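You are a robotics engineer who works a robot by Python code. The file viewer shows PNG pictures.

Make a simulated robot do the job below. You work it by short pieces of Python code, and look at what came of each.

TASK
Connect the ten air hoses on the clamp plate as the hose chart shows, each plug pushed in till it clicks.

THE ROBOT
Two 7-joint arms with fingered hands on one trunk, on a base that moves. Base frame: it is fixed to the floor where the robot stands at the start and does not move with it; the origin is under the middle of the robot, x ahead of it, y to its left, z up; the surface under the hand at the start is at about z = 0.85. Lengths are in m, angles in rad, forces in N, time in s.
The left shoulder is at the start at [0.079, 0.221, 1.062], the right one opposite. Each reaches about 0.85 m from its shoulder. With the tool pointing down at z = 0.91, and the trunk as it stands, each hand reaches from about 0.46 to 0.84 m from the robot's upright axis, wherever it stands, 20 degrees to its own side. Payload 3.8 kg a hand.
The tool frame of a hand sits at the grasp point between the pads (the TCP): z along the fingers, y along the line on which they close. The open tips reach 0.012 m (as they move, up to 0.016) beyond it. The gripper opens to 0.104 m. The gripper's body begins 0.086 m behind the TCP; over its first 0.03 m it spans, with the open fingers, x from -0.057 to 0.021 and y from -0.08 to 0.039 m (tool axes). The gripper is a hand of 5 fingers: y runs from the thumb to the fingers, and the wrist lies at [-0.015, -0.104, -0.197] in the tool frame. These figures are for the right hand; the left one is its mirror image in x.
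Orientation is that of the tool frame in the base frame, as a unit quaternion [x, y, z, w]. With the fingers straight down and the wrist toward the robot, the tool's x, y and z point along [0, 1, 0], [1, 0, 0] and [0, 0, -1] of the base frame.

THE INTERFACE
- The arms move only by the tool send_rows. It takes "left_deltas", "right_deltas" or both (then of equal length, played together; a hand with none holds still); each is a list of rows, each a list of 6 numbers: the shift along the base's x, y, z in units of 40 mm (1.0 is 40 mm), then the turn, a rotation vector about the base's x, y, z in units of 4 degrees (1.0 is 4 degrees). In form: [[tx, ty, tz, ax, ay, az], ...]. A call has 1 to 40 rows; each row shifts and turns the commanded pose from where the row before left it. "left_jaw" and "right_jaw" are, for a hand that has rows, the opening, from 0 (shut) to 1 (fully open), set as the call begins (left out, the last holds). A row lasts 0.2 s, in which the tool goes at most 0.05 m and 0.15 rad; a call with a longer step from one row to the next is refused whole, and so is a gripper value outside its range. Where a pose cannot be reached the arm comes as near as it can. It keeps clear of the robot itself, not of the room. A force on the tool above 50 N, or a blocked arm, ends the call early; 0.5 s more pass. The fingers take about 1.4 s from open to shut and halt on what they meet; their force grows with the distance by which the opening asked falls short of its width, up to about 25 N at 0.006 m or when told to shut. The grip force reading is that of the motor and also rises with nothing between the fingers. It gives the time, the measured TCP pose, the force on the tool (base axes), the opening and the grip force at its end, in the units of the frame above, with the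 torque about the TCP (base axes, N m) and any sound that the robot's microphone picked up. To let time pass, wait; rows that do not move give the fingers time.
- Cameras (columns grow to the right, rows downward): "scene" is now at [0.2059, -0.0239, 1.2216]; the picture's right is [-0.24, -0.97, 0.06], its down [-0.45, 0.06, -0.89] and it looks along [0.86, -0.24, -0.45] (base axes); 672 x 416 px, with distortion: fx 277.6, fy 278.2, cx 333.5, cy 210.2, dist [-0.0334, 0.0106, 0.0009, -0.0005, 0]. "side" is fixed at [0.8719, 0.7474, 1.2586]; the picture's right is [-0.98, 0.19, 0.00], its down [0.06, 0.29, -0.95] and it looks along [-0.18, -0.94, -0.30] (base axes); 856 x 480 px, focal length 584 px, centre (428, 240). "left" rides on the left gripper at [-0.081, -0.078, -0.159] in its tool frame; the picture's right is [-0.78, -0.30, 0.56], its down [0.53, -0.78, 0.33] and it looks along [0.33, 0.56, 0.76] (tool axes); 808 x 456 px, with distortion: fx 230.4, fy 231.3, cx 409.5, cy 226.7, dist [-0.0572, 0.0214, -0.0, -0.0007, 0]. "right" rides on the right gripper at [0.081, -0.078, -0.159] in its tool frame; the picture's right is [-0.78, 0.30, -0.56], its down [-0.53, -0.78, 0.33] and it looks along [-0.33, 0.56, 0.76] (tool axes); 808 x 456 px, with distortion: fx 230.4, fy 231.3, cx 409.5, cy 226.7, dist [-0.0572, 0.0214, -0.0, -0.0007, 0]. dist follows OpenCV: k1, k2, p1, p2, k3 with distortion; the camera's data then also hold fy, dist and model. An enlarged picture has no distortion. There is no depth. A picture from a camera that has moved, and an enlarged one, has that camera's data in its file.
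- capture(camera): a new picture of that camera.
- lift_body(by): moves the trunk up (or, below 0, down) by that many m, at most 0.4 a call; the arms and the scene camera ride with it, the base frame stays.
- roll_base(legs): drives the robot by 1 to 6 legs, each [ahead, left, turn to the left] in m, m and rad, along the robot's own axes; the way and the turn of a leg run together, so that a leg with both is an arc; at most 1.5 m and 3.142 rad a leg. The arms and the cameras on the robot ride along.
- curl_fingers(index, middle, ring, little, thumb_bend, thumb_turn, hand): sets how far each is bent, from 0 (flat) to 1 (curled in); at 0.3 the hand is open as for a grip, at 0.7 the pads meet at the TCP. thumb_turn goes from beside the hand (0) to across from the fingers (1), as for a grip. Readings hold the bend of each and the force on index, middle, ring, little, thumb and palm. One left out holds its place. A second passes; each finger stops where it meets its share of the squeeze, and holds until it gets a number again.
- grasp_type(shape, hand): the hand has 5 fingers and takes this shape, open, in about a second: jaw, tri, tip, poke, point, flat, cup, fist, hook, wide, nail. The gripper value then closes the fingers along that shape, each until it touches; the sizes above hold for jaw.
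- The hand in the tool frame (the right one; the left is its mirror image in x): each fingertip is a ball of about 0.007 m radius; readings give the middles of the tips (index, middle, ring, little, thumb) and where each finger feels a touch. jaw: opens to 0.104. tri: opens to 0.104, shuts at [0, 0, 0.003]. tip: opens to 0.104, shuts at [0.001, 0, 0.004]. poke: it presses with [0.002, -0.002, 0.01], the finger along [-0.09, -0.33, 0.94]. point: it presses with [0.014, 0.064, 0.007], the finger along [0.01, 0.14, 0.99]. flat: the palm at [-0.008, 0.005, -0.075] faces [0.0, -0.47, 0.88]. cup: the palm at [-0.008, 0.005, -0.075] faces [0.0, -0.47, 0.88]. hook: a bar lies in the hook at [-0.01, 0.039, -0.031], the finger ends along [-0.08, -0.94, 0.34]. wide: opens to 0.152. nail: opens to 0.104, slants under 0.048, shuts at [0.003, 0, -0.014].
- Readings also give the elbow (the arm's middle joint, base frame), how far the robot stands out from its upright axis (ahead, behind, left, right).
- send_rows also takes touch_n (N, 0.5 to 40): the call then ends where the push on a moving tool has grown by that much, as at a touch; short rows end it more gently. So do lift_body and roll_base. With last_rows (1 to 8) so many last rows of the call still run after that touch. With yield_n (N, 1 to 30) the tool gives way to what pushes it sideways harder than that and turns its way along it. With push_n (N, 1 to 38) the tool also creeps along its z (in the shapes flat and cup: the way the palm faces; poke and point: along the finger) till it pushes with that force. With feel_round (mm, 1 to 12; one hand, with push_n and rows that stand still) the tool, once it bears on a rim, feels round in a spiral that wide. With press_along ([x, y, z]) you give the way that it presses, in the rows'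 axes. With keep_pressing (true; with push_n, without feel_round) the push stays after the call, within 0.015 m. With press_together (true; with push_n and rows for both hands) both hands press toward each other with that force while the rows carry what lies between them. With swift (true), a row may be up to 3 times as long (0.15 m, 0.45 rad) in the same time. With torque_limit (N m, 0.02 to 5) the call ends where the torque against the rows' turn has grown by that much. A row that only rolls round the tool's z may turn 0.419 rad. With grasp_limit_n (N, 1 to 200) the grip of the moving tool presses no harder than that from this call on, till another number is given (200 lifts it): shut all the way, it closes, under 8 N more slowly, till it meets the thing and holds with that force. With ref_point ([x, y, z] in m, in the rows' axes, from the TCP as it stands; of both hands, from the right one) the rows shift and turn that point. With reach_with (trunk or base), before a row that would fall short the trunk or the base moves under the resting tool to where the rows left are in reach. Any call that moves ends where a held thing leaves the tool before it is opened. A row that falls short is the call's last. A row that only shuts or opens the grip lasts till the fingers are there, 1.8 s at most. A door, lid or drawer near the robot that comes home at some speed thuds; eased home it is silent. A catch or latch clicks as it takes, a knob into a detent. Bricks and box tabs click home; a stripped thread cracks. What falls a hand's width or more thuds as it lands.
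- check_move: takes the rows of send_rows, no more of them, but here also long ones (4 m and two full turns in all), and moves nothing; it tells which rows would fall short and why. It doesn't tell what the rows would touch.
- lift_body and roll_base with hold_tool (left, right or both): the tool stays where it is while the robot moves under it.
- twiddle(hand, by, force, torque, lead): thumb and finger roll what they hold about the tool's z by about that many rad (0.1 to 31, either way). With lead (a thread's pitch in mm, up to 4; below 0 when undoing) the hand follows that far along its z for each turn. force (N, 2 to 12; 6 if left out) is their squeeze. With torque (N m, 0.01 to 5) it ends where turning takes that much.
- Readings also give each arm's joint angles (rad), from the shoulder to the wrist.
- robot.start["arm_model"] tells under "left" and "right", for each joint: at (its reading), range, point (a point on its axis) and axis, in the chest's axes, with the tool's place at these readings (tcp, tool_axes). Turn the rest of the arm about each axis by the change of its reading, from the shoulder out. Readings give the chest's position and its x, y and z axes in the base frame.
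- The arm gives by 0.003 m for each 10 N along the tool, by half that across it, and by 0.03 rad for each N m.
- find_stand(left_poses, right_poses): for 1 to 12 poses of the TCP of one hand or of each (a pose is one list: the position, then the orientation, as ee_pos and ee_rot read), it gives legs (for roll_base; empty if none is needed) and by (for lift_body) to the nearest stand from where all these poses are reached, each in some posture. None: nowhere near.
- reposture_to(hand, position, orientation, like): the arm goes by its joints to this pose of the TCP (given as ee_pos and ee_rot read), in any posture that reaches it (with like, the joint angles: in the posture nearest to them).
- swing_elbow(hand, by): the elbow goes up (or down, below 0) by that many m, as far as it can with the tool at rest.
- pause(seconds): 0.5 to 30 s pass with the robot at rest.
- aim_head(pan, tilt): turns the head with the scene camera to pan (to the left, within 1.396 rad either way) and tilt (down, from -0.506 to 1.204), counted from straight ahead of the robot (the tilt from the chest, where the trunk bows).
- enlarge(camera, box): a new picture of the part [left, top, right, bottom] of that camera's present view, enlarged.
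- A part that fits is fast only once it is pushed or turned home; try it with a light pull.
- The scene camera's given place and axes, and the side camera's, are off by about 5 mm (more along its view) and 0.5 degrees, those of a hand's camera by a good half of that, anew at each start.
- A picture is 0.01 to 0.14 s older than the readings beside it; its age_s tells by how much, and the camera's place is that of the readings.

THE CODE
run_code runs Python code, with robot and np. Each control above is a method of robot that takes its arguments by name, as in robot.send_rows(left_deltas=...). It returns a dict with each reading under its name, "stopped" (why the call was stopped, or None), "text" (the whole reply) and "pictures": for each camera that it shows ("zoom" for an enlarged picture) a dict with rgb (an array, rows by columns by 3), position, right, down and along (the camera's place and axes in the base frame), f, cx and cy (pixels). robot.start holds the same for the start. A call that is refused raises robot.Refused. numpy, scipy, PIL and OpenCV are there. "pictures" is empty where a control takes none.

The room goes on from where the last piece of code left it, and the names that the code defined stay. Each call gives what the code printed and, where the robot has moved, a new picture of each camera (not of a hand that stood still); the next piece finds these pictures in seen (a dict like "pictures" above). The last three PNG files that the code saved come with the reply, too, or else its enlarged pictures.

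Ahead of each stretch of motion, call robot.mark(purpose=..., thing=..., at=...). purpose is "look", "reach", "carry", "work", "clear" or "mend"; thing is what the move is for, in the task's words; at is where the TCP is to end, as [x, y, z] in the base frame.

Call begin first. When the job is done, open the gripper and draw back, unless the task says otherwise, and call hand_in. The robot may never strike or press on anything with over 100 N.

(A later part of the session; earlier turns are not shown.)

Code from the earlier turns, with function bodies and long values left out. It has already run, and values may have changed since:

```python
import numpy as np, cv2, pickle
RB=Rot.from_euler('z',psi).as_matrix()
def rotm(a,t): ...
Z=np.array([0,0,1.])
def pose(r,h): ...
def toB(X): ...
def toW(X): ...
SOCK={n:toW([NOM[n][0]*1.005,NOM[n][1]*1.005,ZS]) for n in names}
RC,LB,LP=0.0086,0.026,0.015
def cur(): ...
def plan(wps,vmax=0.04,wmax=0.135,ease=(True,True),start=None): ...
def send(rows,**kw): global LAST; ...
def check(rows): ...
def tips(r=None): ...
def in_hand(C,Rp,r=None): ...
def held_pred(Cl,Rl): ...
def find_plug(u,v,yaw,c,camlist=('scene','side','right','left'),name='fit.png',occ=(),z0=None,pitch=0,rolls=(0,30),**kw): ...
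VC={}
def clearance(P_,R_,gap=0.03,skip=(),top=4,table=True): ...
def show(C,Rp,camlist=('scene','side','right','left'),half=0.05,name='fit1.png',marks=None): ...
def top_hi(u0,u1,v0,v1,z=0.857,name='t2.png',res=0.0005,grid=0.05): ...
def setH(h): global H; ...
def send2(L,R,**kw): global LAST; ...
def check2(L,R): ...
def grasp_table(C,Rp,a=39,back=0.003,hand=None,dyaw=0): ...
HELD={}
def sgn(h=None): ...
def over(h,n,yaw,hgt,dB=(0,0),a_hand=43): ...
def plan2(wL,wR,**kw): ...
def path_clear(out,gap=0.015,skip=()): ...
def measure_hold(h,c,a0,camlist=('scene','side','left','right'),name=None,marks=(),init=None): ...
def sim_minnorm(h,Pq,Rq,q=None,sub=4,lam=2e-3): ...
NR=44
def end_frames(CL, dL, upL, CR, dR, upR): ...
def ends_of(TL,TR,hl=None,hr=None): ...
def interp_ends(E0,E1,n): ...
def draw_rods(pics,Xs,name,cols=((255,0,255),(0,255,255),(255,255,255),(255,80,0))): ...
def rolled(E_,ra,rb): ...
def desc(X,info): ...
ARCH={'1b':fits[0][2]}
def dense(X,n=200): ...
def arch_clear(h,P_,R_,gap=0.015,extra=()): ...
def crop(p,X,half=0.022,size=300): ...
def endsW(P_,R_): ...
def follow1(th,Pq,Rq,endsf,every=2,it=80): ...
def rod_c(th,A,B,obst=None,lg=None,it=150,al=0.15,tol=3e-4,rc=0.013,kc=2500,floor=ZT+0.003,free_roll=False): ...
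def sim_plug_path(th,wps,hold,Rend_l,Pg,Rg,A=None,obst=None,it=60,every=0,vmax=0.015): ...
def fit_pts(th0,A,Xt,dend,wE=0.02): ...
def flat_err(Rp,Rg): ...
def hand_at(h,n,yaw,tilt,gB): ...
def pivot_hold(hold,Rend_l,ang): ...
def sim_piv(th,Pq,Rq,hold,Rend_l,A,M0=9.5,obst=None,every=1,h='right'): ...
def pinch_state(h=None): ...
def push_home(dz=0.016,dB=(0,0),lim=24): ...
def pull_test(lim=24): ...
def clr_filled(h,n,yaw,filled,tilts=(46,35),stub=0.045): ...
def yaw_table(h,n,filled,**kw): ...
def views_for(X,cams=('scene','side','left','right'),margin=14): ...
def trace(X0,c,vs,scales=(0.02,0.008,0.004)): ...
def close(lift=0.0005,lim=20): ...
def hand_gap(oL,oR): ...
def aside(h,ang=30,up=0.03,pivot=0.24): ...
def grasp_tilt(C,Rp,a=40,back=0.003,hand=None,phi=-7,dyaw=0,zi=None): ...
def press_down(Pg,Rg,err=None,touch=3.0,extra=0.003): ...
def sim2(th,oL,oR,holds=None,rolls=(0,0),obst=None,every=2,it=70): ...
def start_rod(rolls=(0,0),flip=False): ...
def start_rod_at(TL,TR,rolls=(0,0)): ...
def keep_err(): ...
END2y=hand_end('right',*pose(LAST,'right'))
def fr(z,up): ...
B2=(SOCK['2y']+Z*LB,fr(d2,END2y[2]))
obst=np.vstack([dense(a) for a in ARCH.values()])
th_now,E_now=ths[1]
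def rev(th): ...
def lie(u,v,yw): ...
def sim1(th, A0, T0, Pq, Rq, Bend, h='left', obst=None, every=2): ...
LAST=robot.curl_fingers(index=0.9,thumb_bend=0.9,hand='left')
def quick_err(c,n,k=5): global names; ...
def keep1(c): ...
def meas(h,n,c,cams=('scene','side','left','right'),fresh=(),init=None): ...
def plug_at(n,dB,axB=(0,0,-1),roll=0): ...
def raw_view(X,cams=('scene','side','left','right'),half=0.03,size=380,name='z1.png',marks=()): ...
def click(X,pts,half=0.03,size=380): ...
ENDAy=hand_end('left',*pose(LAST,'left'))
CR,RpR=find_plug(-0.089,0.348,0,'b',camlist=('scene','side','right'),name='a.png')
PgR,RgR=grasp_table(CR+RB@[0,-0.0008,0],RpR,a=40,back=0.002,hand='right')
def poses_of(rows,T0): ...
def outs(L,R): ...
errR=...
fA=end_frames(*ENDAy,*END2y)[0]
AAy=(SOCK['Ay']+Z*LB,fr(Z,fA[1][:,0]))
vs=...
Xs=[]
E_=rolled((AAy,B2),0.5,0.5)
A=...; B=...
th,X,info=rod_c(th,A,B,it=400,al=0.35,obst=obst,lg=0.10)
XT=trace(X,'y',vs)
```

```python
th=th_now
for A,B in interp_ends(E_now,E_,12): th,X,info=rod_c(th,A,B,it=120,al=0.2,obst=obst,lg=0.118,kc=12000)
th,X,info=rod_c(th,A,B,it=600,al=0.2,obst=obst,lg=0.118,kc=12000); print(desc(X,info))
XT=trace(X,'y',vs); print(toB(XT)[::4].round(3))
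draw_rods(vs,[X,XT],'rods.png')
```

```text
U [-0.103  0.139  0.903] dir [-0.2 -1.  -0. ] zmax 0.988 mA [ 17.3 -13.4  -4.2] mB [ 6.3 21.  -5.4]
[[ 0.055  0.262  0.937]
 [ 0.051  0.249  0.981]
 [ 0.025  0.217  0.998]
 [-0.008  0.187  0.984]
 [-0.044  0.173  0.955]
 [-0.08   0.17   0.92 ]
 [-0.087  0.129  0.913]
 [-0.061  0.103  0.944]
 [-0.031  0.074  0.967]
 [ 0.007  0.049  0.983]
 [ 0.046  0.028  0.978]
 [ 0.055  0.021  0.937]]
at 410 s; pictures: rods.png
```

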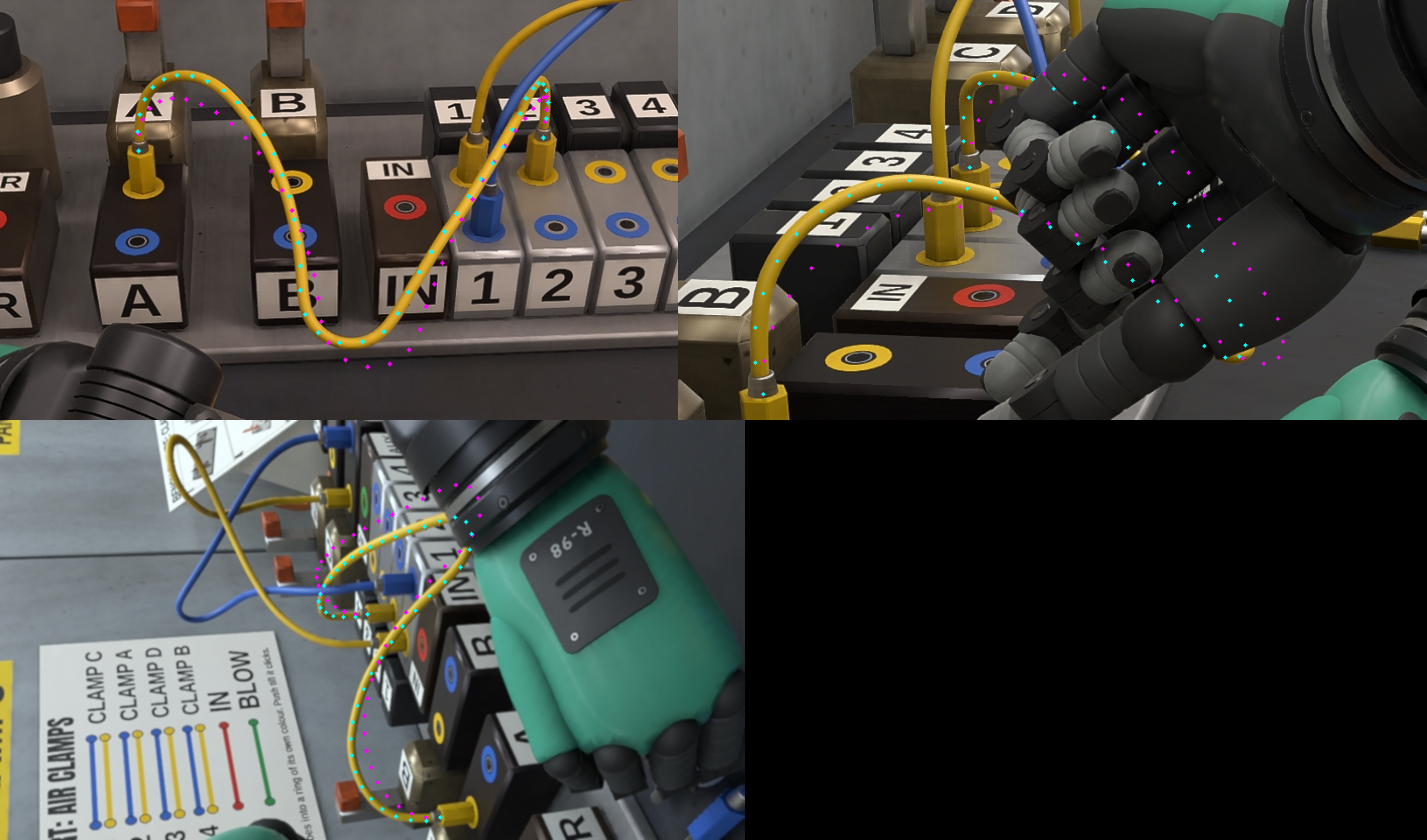

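```python
ARCH['Ay']=XT
setH('right'); P_,R_=cur(); HELD['right']=in_hand(CR+RB@[0.001,0.002,0.002],RpR)
def swing(h,C_B,dyaw,R0):
    R2=rotm(Z,np.radians(dyaw))@R0; return toW(C_B)-R2@HELD[h][0],R2
w=[swing('right',[-0.095,0.335,0.878],-3,R_),swing('right',[-0.135,0.215,0.89],-30,R_),swing('right',[-0.195,0.105,0.89],-52,R_)]
rows,Pq,Rq=plan(w,vmax=0.035); c=check(rows)
print(min(arch_clear('right',a,b) for a,b in zip(Pq,Rq)),min(clearance(a,b,0.015,top=1)[0] for a,b in zip(Pq,Rq)),sim_minnorm('right',Pq,Rq)[-1].round(2))
if 'every row' in c['text']:
    robot.mark(purpose='carry',thing='blue hose for valve 2 - clamp A',at=[float(x) for x in w[-1][0]])
    send(rows); pinch_state(); top_hi(-0.42,0.0,0.05,0.47,name='t2.png',res=0.0007)
```

```text
11 rows: every row is in reach
right fingertips at the last pose, as now bent (base frame): [[0.69, -0.057, 0.887], [0.662, -0.024, 0.935], [0.661, -0.031, 0.952], [0.661, -0.035, 0.965], [0.671, -0.065, 0.89]]
(0.059, 'Ay', 'idxT') (0.0149, 'table', 'idxT') [ 0.68  0.5  -1.11  2.13 -0.25 -1.58  0.13]
t 412.7 stop: None | tcpB [-0.1997  0.1069  0.892 ] F [ 0.5  0.3 -0.2] gap 0.0094 ff [11.4, 0.0, 0.1, 0.1, 11.2, 0.1] q [ 0.68  0.5  -1.1   2.13 -0.26 -1.57  0.13] []
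   right pinch: tips dx -0.0010 dy 0.0216 dz 0.0003 force 11.4 11.2
at 413 s; pictures: scene, right, side, t2.png
```

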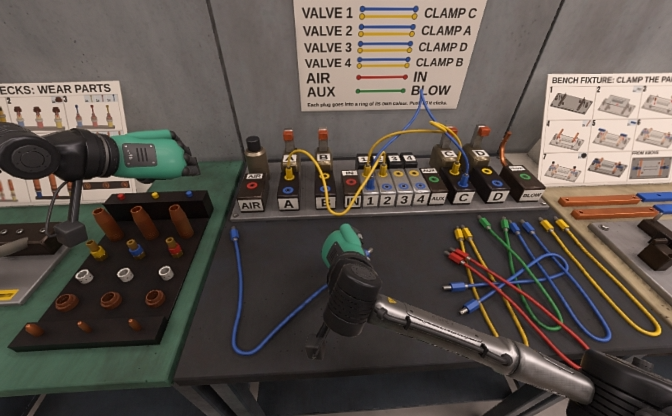

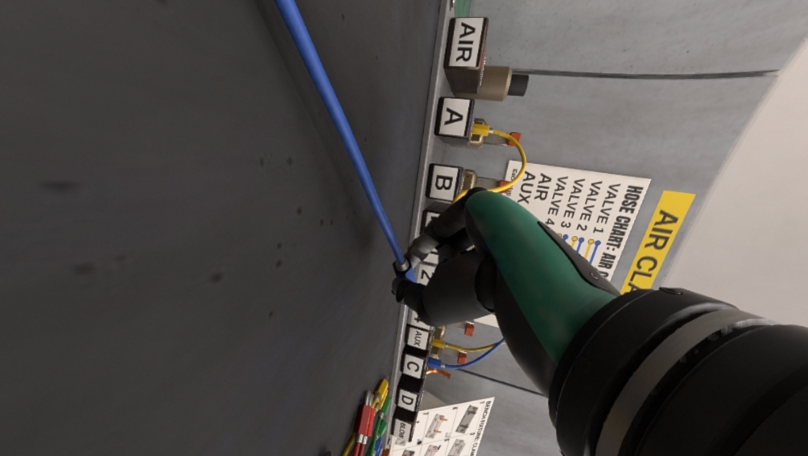

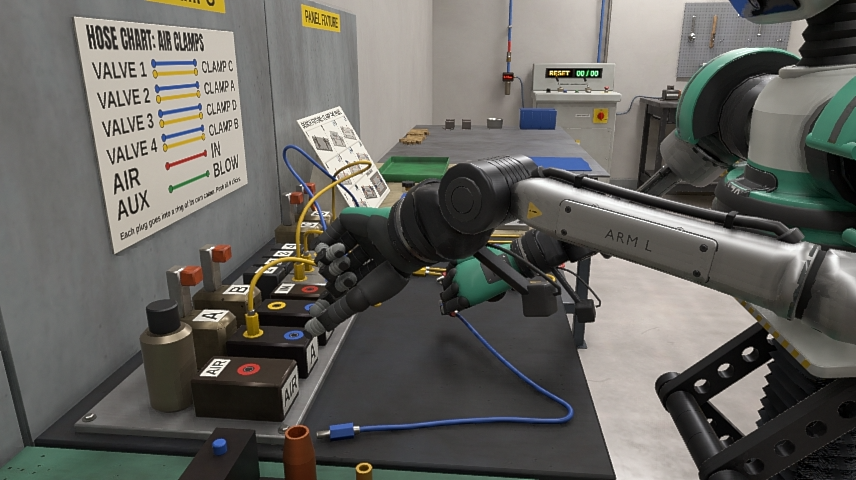

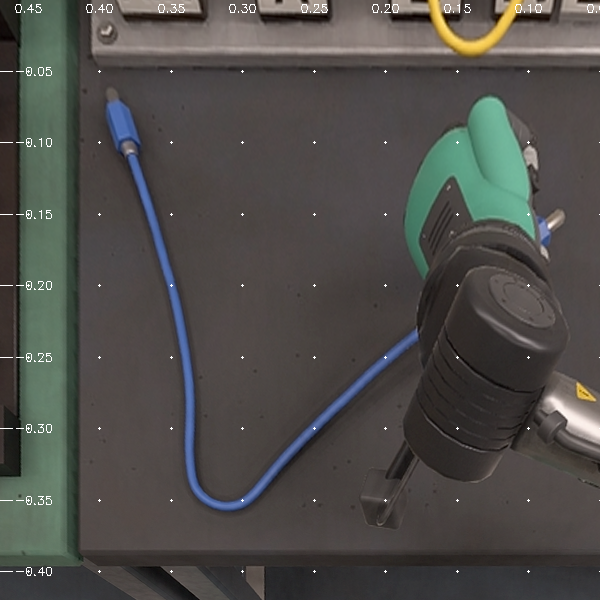

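```python
CL,RpL=find_plug(-0.089,0.384,16,'b',camlist=('scene','side','left'),name='b.png')
setH('left'); P_,R_=cur(); PgL,RgL=grasp_table(CL,RpL,a=41,back=0.002,hand='left'); print(clearance(PgL,RgL,0.024,top=5))
rows,Pq,Rq=plan([(PgL+RB@[-0.003,0.012,0.09],RgL),(PgL+Z*0.013,RgL)],vmax=0.035); c=check(rows)
cl=min(clearance(a,b,0.024,top=1,table=False)[0] for a,b in zip(Pq,Rq)); print(cl,hand_gap((0,Pq,Rq),(0,[pose(LAST,'right')[0]],[pose(LAST,'right')[1]])))
if 'every row' in c['text'] and cl[0]>0.015:
    robot.mark(purpose='reach',thing='other plug of the blue hose for valve 2 - clamp A',at=[float(x) for x in PgL])
    send(rows,jaw=0.23); errL=cur()[0]-(PgL+Z*0.013); print('err',errL@RB,toB(tips()))
    show(CL,RpL,camlist=('scene','side','left'),half=0.04)
```

```text
plug [-0.0904  0.3838  0.8563] yaw 18.1 pitch -0.0 roll -5.2 [67, 90, 85] [-0.1  0.1  0.1  0.2 -0.3 -0.1] 0.48
[(0.0009, 'table', 'idxT'), (0.0106, 'table', 'th1'), (0.0194, 'tray', 'camE'), (0.0341, 'nozz', 'wristT'), (0.0405, 'plate', 'idxT')]
7 rows: every row is in reach
left fingertips at the last pose, as now bent (base frame): [[0.86, 0.155, 0.871], [0.826, 0.178, 0.912], [0.831, 0.182, 0.929], [0.834, 0.183, 0.942], [0.858, 0.196, 0.872]]
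(0.0217, 'tray', 'camE') 0.133
t 415.1 stop: None | tcpB [-0.095   0.38    0.8738] F [-0.3  0.   0.5] gap 0.0231 ff [0.0, 0.0, 0.0, 0.1, 0.1, 0.0] q [ 0.89  1.04 -1.1   1.9   0.57 -0.54 -0.42] []
err [-0.0004 -0.0025  0.0008] [[-0.0861  0.3622  0.8717]
 [-0.0986  0.3995  0.8722]]
at 415 s; pictures: scene, left, side, b.png, fit1.png
```

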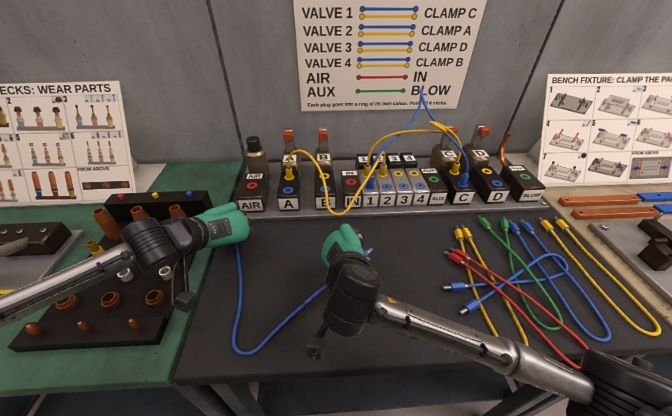

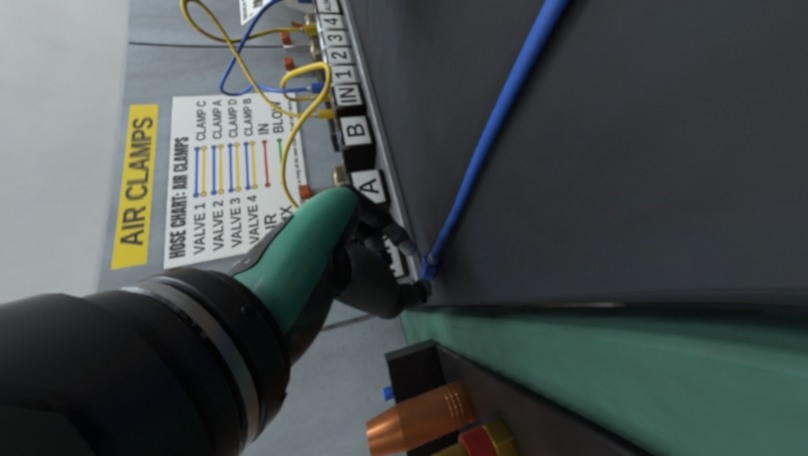

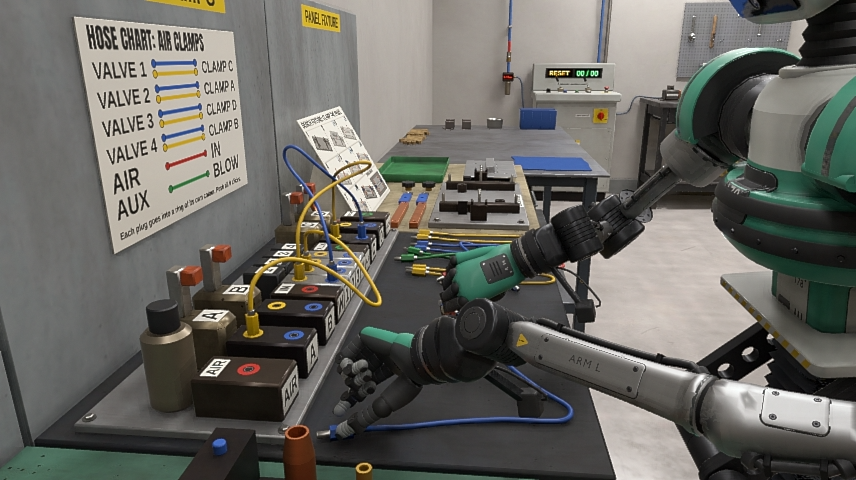

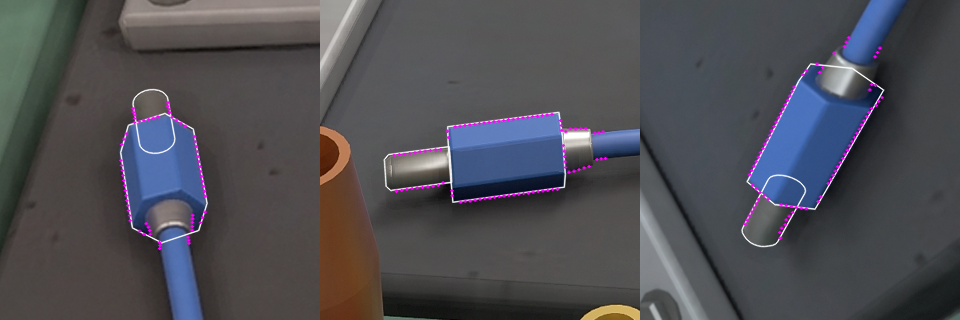

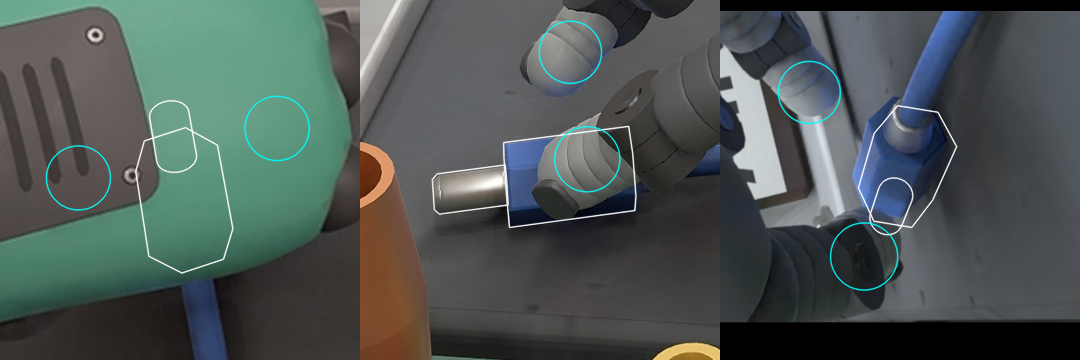

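```python
setH('left'); e,T=press_down(PgL,RgL,errL)
r=close(lift=-0.001,lim=22); print(LAST['left_grip_force'])
keep_err(); HELD['left']=in_hand(CL,RpL)
ChL,RhL=measure_hold('left','b',40,camlist=('side','left'),init=(CL,RpL))
setH('right'); Ch,Rh=measure_hold('right','b',40,camlist=('scene','side','right'),init=held_pred(*HELD['right']))
```

```text
t 416.9 stop: stopped in row 6 (left hand): the force on the tool changed by as much as was asked; the commanded pose now lies on the row's line, as far along as the tool got | tcpB [-0.0944  0.3826  0.861 ] F [ 0.3 -0.1  0.6] gap 0.0266 ff [0.6, 0.1, 0.0, 0.1, 0.5, 0.0] q [ 0.86  1.04 -1.11  1.88  0.55 -0.51 -0.41] []
  off [0.0002 0.0002 0.001 ] tips [[-0.0865, 0.3656, 0.8588], [-0.0989, 0.4026, 0.8598]]
t 418.8 stop: None | tcpB [-0.0942  0.3832  0.8615] F [ 0.3 -1.1  3.7] gap 0.0095 ff [23.5, 0.1, 0.0, 0.0, 19.3, 0.0] q [ 0.86  1.04 -1.11  1.88  0.56 -0.5  -0.42] []
  touch [[-0.0018, 0.009, 0.0054], None, None, None, [0.0004, -0.0063, 0.002]]
   left pinch: tips dx -0.0010 dy 0.0181 dz 0.0013 force 23.5 19.3
22.3
held: Cl [-0.0001  0.0003  0.0049] a -40.4 side 2.3 axisB [ 0.9618  0.2737 -0.0099] tipB [-0.0637  0.3917  0.8579] grip at -0.0013 [45, 11] [ 0.1  0.2 -0.1 -0. ] 0.51
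held: Cl [0.001  0.0028 0.0079] a 36.1 side 10.9 axisB [ 0.7667 -0.6392 -0.0591] tipB [-0.1727  0.0869  0.8845] grip at -0.0046 [16, 7, 21] [-0.3  0.1 -0.2  0.  -0.1  0.4] 0.81
at 419 s; pictures: scene, left, side, left.png, right.png
```

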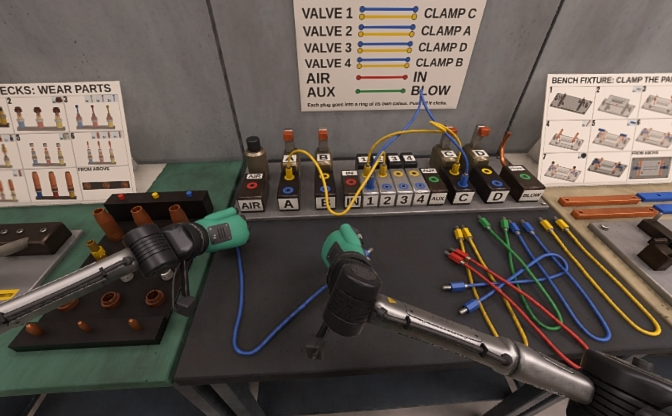

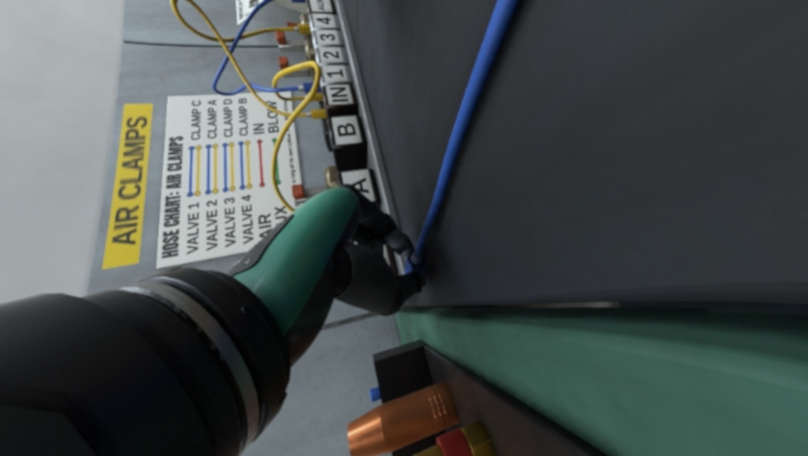

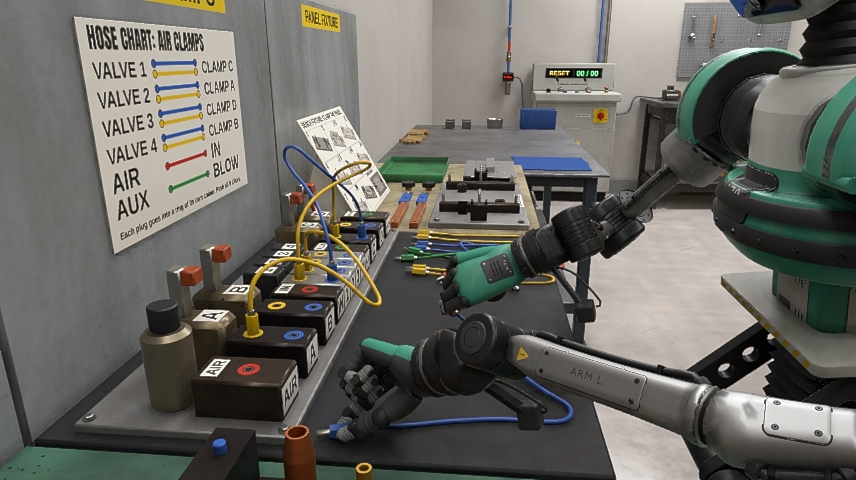

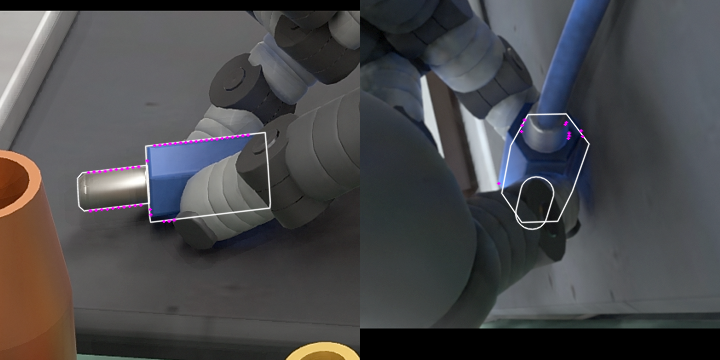

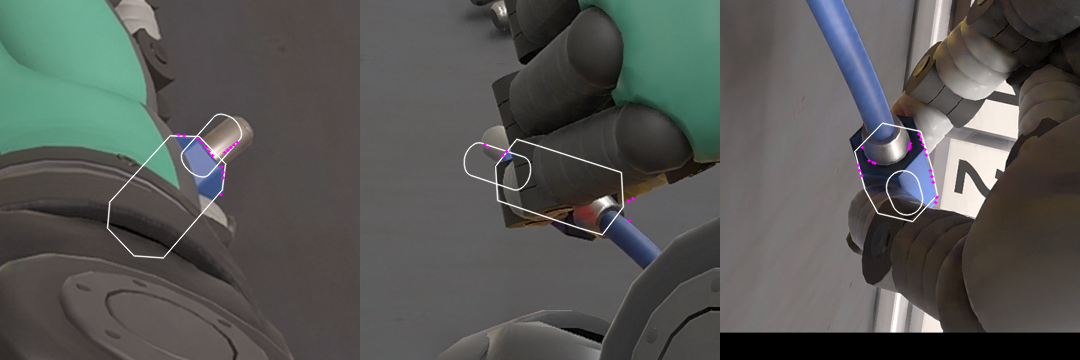

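```python
def nominal_hold(h,a,Cl,side=0):
    s=sgn(h); d=np.array([-s*np.sin(np.radians(a)),np.sin(np.radians(side)),np.cos(np.radians(a))]); d/=np.linalg.norm(d); y=np.array([0,1.,0])-d*d[1]; y/=np.linalg.norm(y)
    return np.array(Cl,float),np.c_[np.cross(y,d),y,d]
HELD['right']=nominal_hold('right',44,[-0.002,0.002,0.006],2)
LG=0.132
PL,RL=pose(LAST,'left'); PR,RR=pose(LAST,'right'); thB=start_rod_at((PL,RL),(PR,RR))
obst=np.vstack([dense(a) for a in ARCH.values()])
def state(th,T0,T1,n=8,obst=None,lg=None):
    E0=ends_of(*T0); E1=ends_of(*T1)
    for A,B in interp_ends(E0,E1,n): th,X,info=rod_c(th,A,B,it=60,al=0.35,obst=obst,lg=lg)
    th,X,info=rod_c(th,A,B,it=300,al=0.35,obst=obst,lg=lg)
    return th,X,(info['mA']@T1[0][1]).round(0),(info['mB']@T1[1][1]).round(0)
T0=((PL,RL),(PR,RR)); Tm=(hand_at('left','Bb',5,30,[-0.14,0.04,0.11]),hand_at('right','2b',5,30,[-0.14,0.0,0.09]))
thm,X,mL,mR=state(thB,T0,Tm); print('mid',toB(X[NR//2]).round(2),mL,mR)
for yl,yr in ((5,5),(-10,-10)):
  for g,tl in (((-0.03,-0.03,0.08),40),((-0.03,-0.03,0.08),20),((-0.02,-0.08,0.13),40),((-0.02,-0.08,0.13),25),((0,0,0.045),42),((0,0,0.045),25)):
    T1=(hand_at('left','Ab',yl,tl,g),over('right','2b',yr,0.01,a_hand=44)); th,X,mL,mR=state(thm,Tm,T1,obst=obst)
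    print(yl,yr,g,tl,'U',toB(X[NR//2]).round(2),'mL',mL,'mR',mR)
```

```text
mid [-0.33  0.11  1.12] [-6.  9.  9.] [5. 6. 9.]
5 5 (-0.03, -0.03, 0.08) 40 U [-0.18  0.09  1.1 ] mL [-3. 12.  6.] mR [4. 7. 8.]
5 5 (-0.03, -0.03, 0.08) 20 U [-0.2   0.08  1.07] mL [-4. 11.  6.] mR [6. 7. 9.]
5 5 (-0.02, -0.08, 0.13) 40 U [-0.17  0.03  1.14] mL [-2. 13.  6.] mR [3. 3. 8.]
5 5 (-0.02, -0.08, 0.13) 25 U [-0.18  0.02  1.13] mL [-3. 12.  7.] mR [4. 2. 8.]
5 5 (0, 0, 0.045) 42 U [-0.17  0.14  1.07] mL [-4. 12.  6.] mR [ 4. 11.  7.]
5 5 (0, 0, 0.045) 25 U [-0.18  0.13  1.05] mL [-5. 10.  7.] mR [ 5. 11.  8.]
-10 -10 (-0.03, -0.03, 0.08) 40 U [-0.19  0.09  1.08] mL [-5. 11.  8.] mR [ 5.  5. 10.]
-10 -10 (-0.03, -0.03, 0.08) 20 U [-0.19  0.08  1.07] mL [-6.  9.  9.] mR [ 6.  4. 10.]
-10 -10 (-0.02, -0.08, 0.13) 40 U [-0.17  0.03  1.13] mL [-4. 11.  9.] mR [4. 1. 9.]
-10 -10 (-0.02, -0.08, 0.13) 25 U [-0.17  0.02  1.13] mL [-4. 10.  9.] mR [3. 0. 9.]
-10 -10 (0, 0, 0.045) 42 U [-0.17  0.14  1.06] mL [-6. 10.  9.] mR [5. 9. 9.]
-10 -10 (0, 0, 0.045) 25 U [-0.18  0.13  1.05] mL [-6.  8.  9.] mR [5. 8. 9.]
at 419 s; pictures: none, as the robot has not moved
```

```python
for yl,yr in ((-25,-20),(-40,-20),(-40,-35),(-55,-35)):
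  Tm=(hand_at('left','Bb',yl,30,[-0.14,0.04,0.11]),hand_at('right','2b',yr,30,[-0.14,0.0,0.09])); thm,X,mL,mR=state(thB,T0,Tm); print('mid',toB(X[NR//2]).round(2),mL,mR)
  for g,tl in (((-0.03,-0.03,0.08),35),((0,0,0.045),42)):
    T1=(hand_at('left','Ab',yl,tl,g),over('right','2b',yr,0.01,a_hand=44)); th,X,mL,mR=state(thm,Tm,T1,obst=obst)
    own=[('own',X[6:-6])]
    print('  ',yl,yr,g,tl,'U',toB(X[NR//2]).round(2),'mL',mL,'mR',mR,hand_gap((0,[T1[0][0]],[T1[0][1]]),(0,[T1[1][0]],[T1[1][1]])),arch_clear('left',*T1[0],extra=own),arch_clear('right',*T1[1],extra=own))
```

```text
mid [-0.32  0.11  1.12] [-7.  3. 11.] [ 5.  2. 11.]
   -25 -20 (-0.03, -0.03, 0.08) 35 U [-0.19  0.09  1.08] mL [-6.  8. 11.] mR [ 5.  3. 11.] 0.185 (0.034, 'Ay', 'idxT') (-0.004, '1y', 'palmT')
   -25 -20 (0, 0, 0.045) 42 U [-0.17  0.14  1.04] mL [-7.  7. 11.] mR [ 6.  7. 11.] 0.209 (0.033, 'Ay', 'idx0') (-0.004, '1y', 'palmT')
mid [-0.32  0.11  1.12] [-7.  0. 12.] [ 5.  2. 11.]
   -40 -20 (-0.03, -0.03, 0.08) 35 U [-0.19  0.09  1.07] mL [-7.  5. 12.] mR [ 5.  3. 11.] 0.168 (0.033, 'own', 'th2') (-0.004, '1y', 'palmT')
   -40 -20 (0, 0, 0.045) 42 U [-0.17  0.14  1.03] mL [-8.  4. 12.] mR [ 6.  7. 11.] 0.204 (0.031, 'own', 'th2') (-0.004, '1y', 'palmT')
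mid [-0.32  0.11  1.13] [-6.  1. 12.] [ 5. -0. 12.]
   -40 -35 (-0.03, -0.03, 0.08) 35 U [-0.19  0.09  1.07] mL [-7.  5. 12.] mR [ 5.  0. 12.] 0.143 (0.032, 'own', 'th2') (0.007, '1y', 'palmT')
   -40 -35 (0, 0, 0.045) 42 U [-0.17  0.14  1.03] mL [-8.  4. 12.] mR [ 7.  4. 12.] 0.185 (0.03, 'own', 'th2') (0.007, '1y', 'palmT')
mid [-0.31  0.11  1.13] [-6. -2. 13.] [ 4. -0. 12.]
   -55 -35 (-0.03, -0.03, 0.08) 35 U [-0.19  0.09  1.06] mL [-8.  1. 13.] mR [ 5.  0. 12.] 0.123 (0.025, 'own', 'th2') (0.007, '1y', 'palmT')
   -55 -35 (0, 0, 0.045) 42 U [-0.17  0.14  1.02] mL [-8.  0. 13.] mR [ 7.  4. 13.] 0.16 (0.023, 'own', 'th2') (0.007, '1y', 'palmT')
at 419 s; pictures: none, as the robot has not moved
```

```python
yl,yr=-35,-25
HLh=over('left','Ab',yl,0.012,a_hand=43); HRh=over('right','2b',yr,0.012,a_hand=44)
wL=[(PL+RB@[-0.01,-0.012,0.04],RL),hand_at('left','Ab',yl+10,30,[-0.12,0.0,0.085]),(HLh[0]+RB@[-0.03,0.002,0.025],HLh[1]),HLh]
wR=[(PR+RB@[0.005,-0.01,0.025],RR),hand_at('right','2b',yr,32,[-0.12,0.0,0.075]),(HRh[0]+RB@[-0.03,-0.004,0.02],HRh[1]),HRh]
L,R,out=plan2(wL,wR); o=outs(L,R)
check2(L,R); path_clear(o); print(hand_gap(*o))
for h,oo in zip(('left','right'),o): print(h,sim_minnorm(h,oo[1],oo[2])[[5,10,15,-1]].round(2))
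th,X=sim2(thB,o[0],o[1],obst=obst,every=3)
```

```text
22 rows: ['every row is in reach']
left [(0.0258, 'tray', 'camE')]
right [(0.0224, 'plug1b', 'thT')]
0.071
left [[ 0.84  0.95 -0.9   2.03  0.51 -0.86  0.14]
 [ 0.83  0.72 -0.75  2.04  0.45 -1.24  0.71]
 [ 0.81  0.5  -0.62  2.01  0.39 -1.52  1.23]
 [ 0.82  0.31 -0.56  1.56  0.26 -1.16  1.47]]
right [[ 0.62  0.5  -0.78  2.2  -0.03 -1.61  0.34]
 [ 0.55  0.43 -0.42  2.17  0.19 -1.61  0.58]
 [ 0.52  0.29 -0.14  2.07  0.31 -1.58  0.83]
 [ 0.7   0.17 -0.05  1.52  0.43 -1.2   0.78]]
0 [-0.1   0.38  0.88] [-0.2   0.1   0.91] U [-0.35  0.31  0.85] mL [ 1.  4. -2.] mR [-2.  5. -2.] (0.045, 'own', 'th2') (0.049, 'own', 'idx2')
3 [-0.11  0.36  0.92] [-0.19  0.09  0.93] U [-0.35  0.28  0.84] mL [-2.  8.  1.] mR [1. 9. 0.] (0.048, 'own', 'th2') (0.052, 'own', 'th2')
6 [-0.11  0.34  0.94] [-0.18  0.07  0.95] U [-0.33  0.25  0.85] mL [-6. 11.  4.] mR [ 5. 12.  4.] (0.048, 'own', 'th2') (0.052, 'own', 'th1')
9 [-0.12  0.31  0.96] [-0.16  0.05  0.96] U [-0.32  0.21  0.88] mL [-9. 11.  8.] mR [ 8. 12.  8.] (0.045, 'own', 'th1') (0.048, 'own', 'th1')
12 [-0.12  0.28  0.98] [-0.15  0.03  0.98] U [-0.32  0.17  0.96] mL [-10.   8.  10.] mR [ 9.  8. 11.] (0.039, 'own', 'th2') (0.041, 'own', 'th1')
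15 [-0.12  0.27  1.  ] [-0.13  0.02  0.99] U [-0.31  0.14  1.04] mL [-8.  6. 11.] mR [ 8.  5. 11.] (0.035, 'own', 'th2') (0.036, 'own', 'th2')
18 [-0.07  0.27  0.99] [-0.06  0.02  0.98] U [-0.23  0.13  1.07] mL [-7.  6. 11.] mR [ 6.  6. 11.] (0.036, 'own', 'th2') (-0.006, '1y', 'palmT')
21 [-0.    0.27  0.95] [-0.    0.02  0.96] U [-0.17  0.14  1.04] mL [-8.  5. 12.] mR [ 6.  7. 11.] (0.033, 'own', 'th2') (-0.002, '1y', 'palmT')
at 419 s; pictures: scene, side
```

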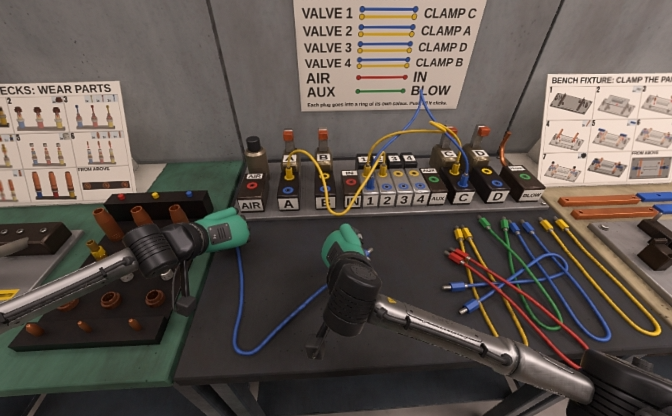

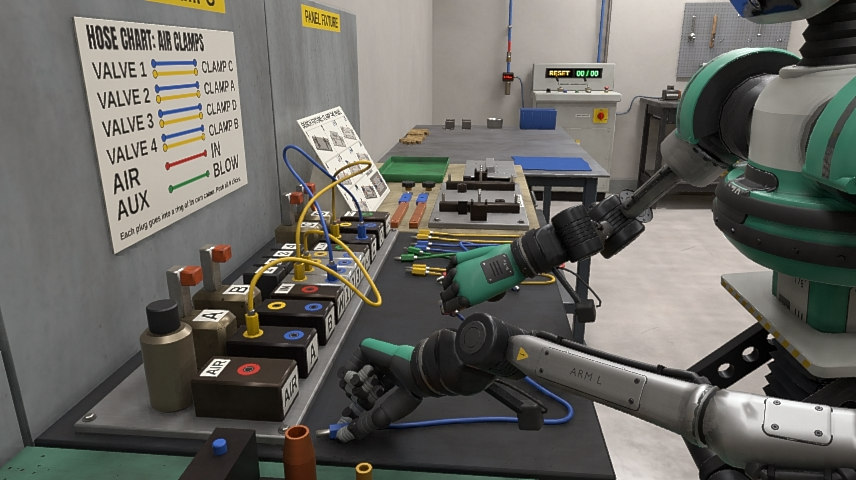

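```python
robot.mark(purpose='carry',thing='blue hose for valve 2 - clamp A',at=[float(x) for x in HRh[0]])
send2(L,R); pinch_state('left'); pinch_state('right')
ChL,RhL,offL=meas('left','Ab','b',fresh=('left','right'))
Ch,Rh,off=meas('right','2b','b')
```

```text
t 424.5 stop: None []
   L [-0.0055  0.2675  0.9522] F [-0.4 -0.3  0. ] gap 0.0095 ff [9.3, 0.0, 0.1, 0.0, 9.2, 0.0] q [ 0.8   0.31 -0.55  1.58  0.25 -1.17  1.46] elb [-0.43  0.48  0.97]
   R [-0.0039  0.0201  0.9534] F [ 0.1  0.8 -0.1] gap 0.0121 ff [8.0, 0.0, 0.0, 0.0, 7.9, 0.1] q [ 0.7   0.2  -0.09  1.53  0.46 -1.18  0.82] elb [-0.46 -0.09  0.95]
   left pinch: tips dx 0.0014 dy 0.0217 dz 0.0014 force 9.3 9.2
   right pinch: tips dx 0.0015 dy 0.0224 dz 0.0023 force 8.0 7.9
held: Cl [-0.0011  0.0017  0.0062] a -49.7 side -5.3 axisB [-0.1738  0.022  -0.9845] tipB [-0.0062  0.2648  0.9208] grip at -0.0023 [37, 9, 30, 54] [-0.5 -1.2  0.2 -0.  -0.2 -0.3  0.7  0.7] 0.82
  off [-0.0062  0.0028  0.01  ] tilt 10.1
held: Cl [0.0007 0.0025 0.0047] a 51.6 side -7.1 axisB [-0.1987 -0.0559 -0.9785] tipB [-0.0057  0.0209  0.923 ] grip at -0.0015 [43, 21, 35, 36] [-0.4 -0.1  0.1 -0.   0.  -0.1  0.4  0.1] 0.72
  off [-0.0057 -0.0001  0.0122] tilt 11.9
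at 426 s; pictures: scene, right, left, side, left.png, right.png
```

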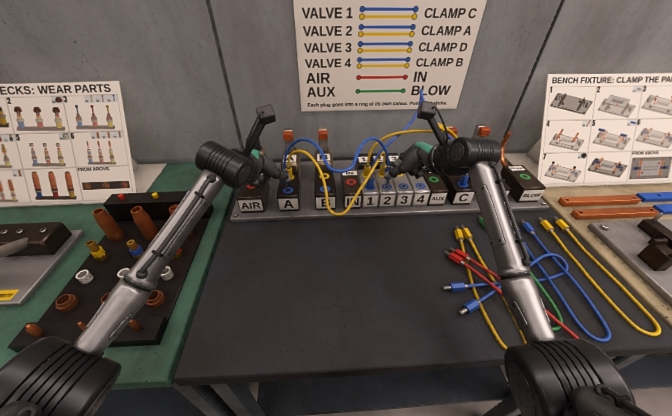

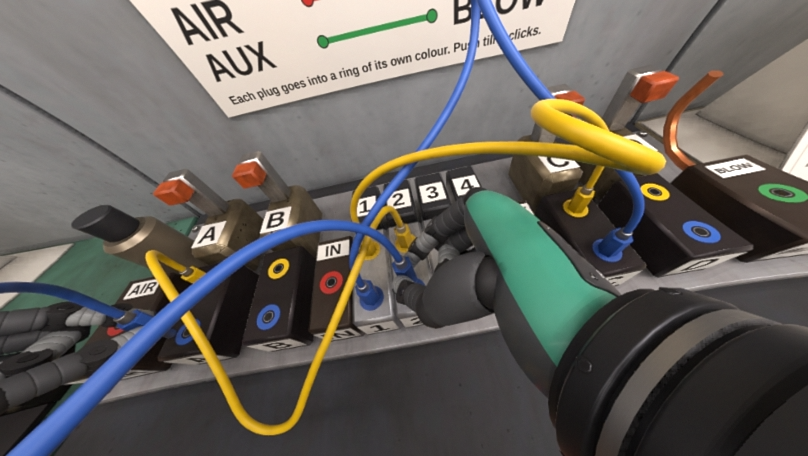

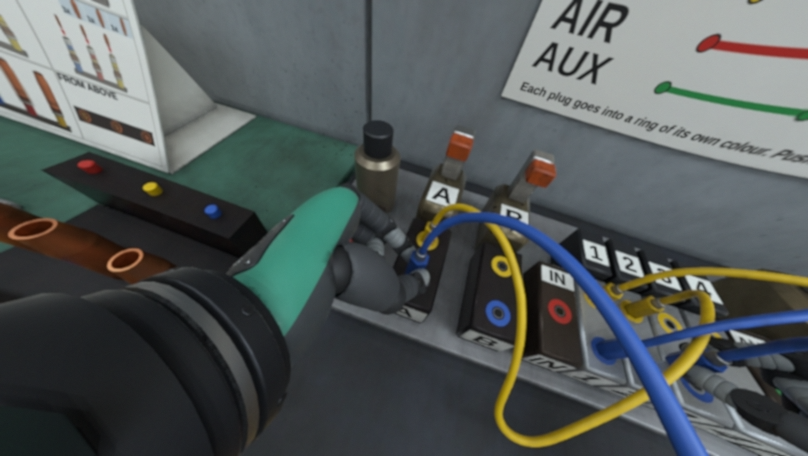

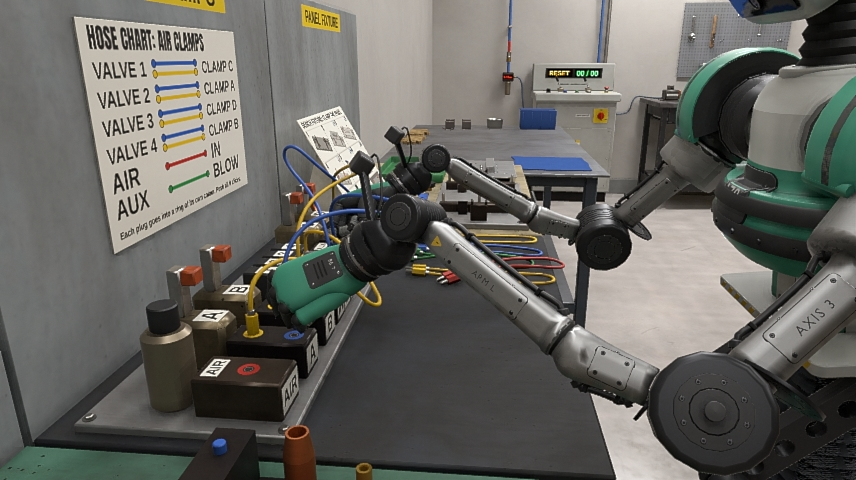

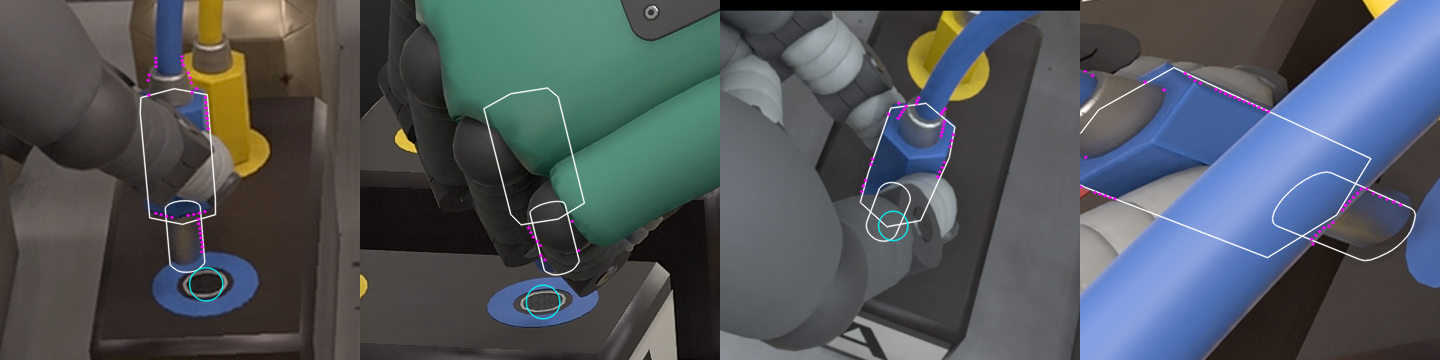

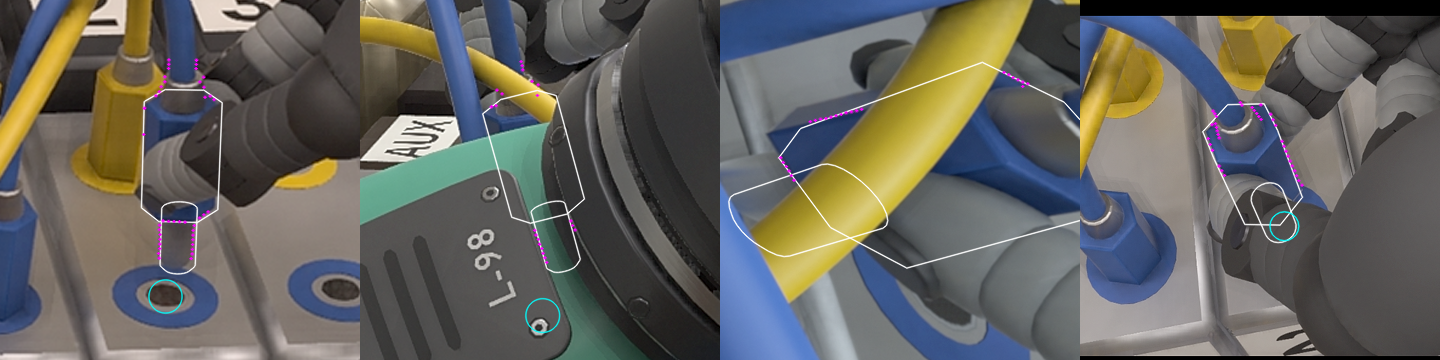

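```python
print(VC[('left',LAST['t'])],VC[('right',LAST['t'])])
ChL,RhL,offL=meas('left','Ab','b',cams=('scene','left','right'),init=plug_at('Ab',(-0.001,0.003,0.009),(0,0,-1),10))
Ch,Rh,off=meas('right','2b','b',cams=('scene','left','right'),init=plug_at('2b',(-0.001,-0.001,0.010),(-0.05,-0.03,-1),0))
raw_view(SOCK['Ab']+Z*0.015,marks=[SOCK['Ab']],name='z1.png')
```

```text
(array([ 0.0003,  0.0002, -0.0001, -0.0011,  0.0009, -0.0009]), 2, np.float64(0.2240280002239231)) (array([-0.0001, -0.0003, -0.0001,  0.0003, -0.0011,  0.001 ]), 3, np.float64(0.22343393524633226))
held: Cl [-0.001   0.002   0.0065] a -49.2 side -4.1 axisB [-0.1511  0.0259 -0.9882] tipB [-0.0053  0.2651  0.9204] grip at -0.0026 [38, 30, 52] [-0.4 -1.2 -0.  -0.3  0.6  0.9] 0.83
  off [-0.0053  0.0031  0.0096] tilt 8.8
held: Cl [-0.      0.0045  0.0059] a 50.1 side -1.2 axisB [-0.096  -0.0763 -0.9925] tipB [-0.0009  0.0198  0.9212] grip at -0.0029 [40, 55, 31] [-0.4 -0.3  0.3 -0.   0.   0.4] 0.71
  off [-0.0009 -0.0012  0.0104] tilt 7.0
at 426 s; pictures: left.png, right.png, z1.png
```

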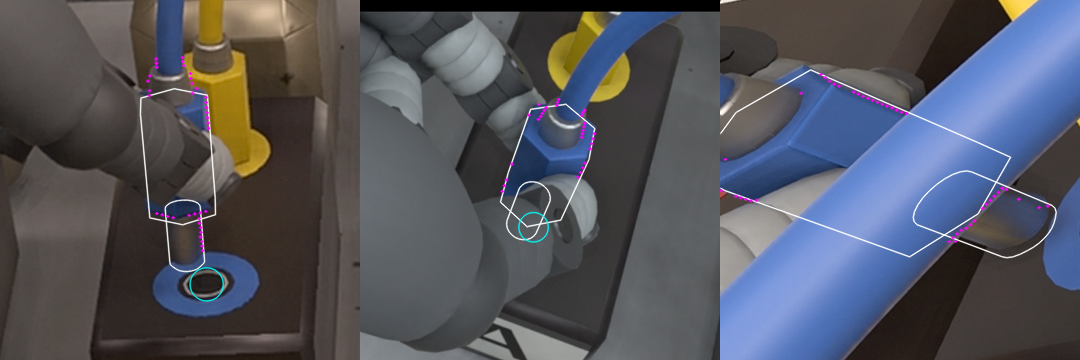

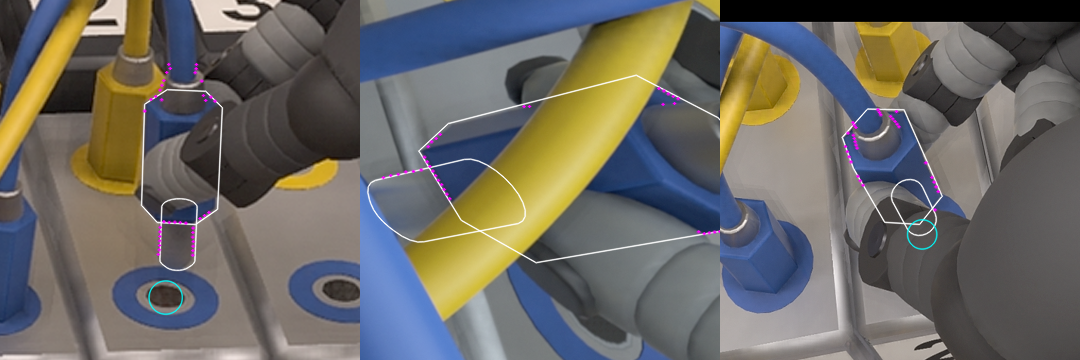

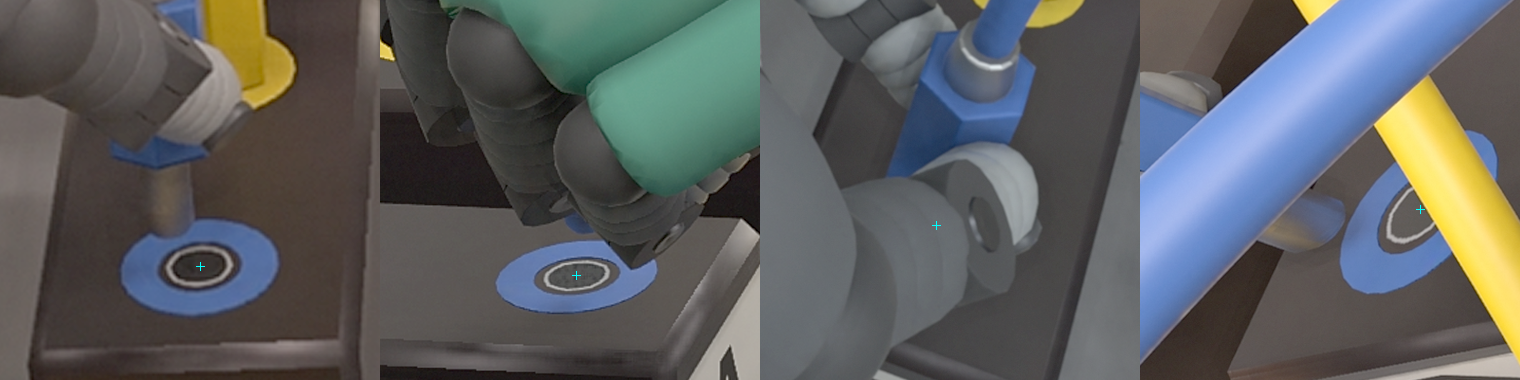

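```python
X0=SOCK['Ab']+Z*0.015
Pt,r_=click(X0,{'scene':(171,225),'side':(583,222),'right':(1322,226)}); print('tip',(Pt-SOCK['Ab'])@RB,r_)
top=ChL-RhL[:,2]*0.013; d=Pt-top; d/=np.linalg.norm(d); print(d@RB)
ChL,RhL=plug_at('Ab',(Pt-SOCK['Ab'])@RB,d@RB); setH('left'); HELD['left']=in_hand(ChL,RhL)
def mouth_rows(h,n,Ch,Rh,hgt=0.0025):
    setH(h); P_,R_=cur(); d=(SOCK[n]+Z*hgt-(Ch+Rh[:,2]*0.028)); return plan([(P_+d,R_)],vmax=0.006)[0]
L=mouth_rows('left','Ab',ChL,RhL); R=mouth_rows('right','2b',Ch,Rh)
robot.mark(purpose='work',thing='blue plugs into valve 2 and clamp A',at=[float(x) for x in over('right','2b',yr,-0.015,a_hand=44)[0]])
send2(L+[[0]*6],R+[[0]*6]); keep_err()
raw_view(X0,marks=[SOCK['Ab']],name='z1.png'); raw_view(SOCK['2b']+Z*0.015,marks=[SOCK['2b']],name='z2.png')
```

```text
tip [-0.0035  0.0034  0.0111] [0.3, 0.6, 0.5]
[-0.113   0.0349 -0.993 ]
t 427.1 stop: None []
   L [-0.0007  0.2625  0.9426] F [-0.2  0.   0. ] gap 0.0111 ff [7.6, 0.0, 0.0, 0.1, 7.4, 0.0] q [ 0.8   0.3  -0.55  1.54  0.24 -1.14  1.46] elb [-0.44  0.48  0.97]
   R [-0.0009  0.0197  0.9477] F [-0.3 -0.9 -1.1] gap 0.0123 ff [7.5, 0.1, 0.1, 0.0, 7.4, 0.1] q [ 0.7   0.23 -0.12  1.52  0.47 -1.16  0.84] elb [-0.45 -0.09  0.95]
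at 427 s; pictures: scene, right, left, side, z1.png, z2.png
```

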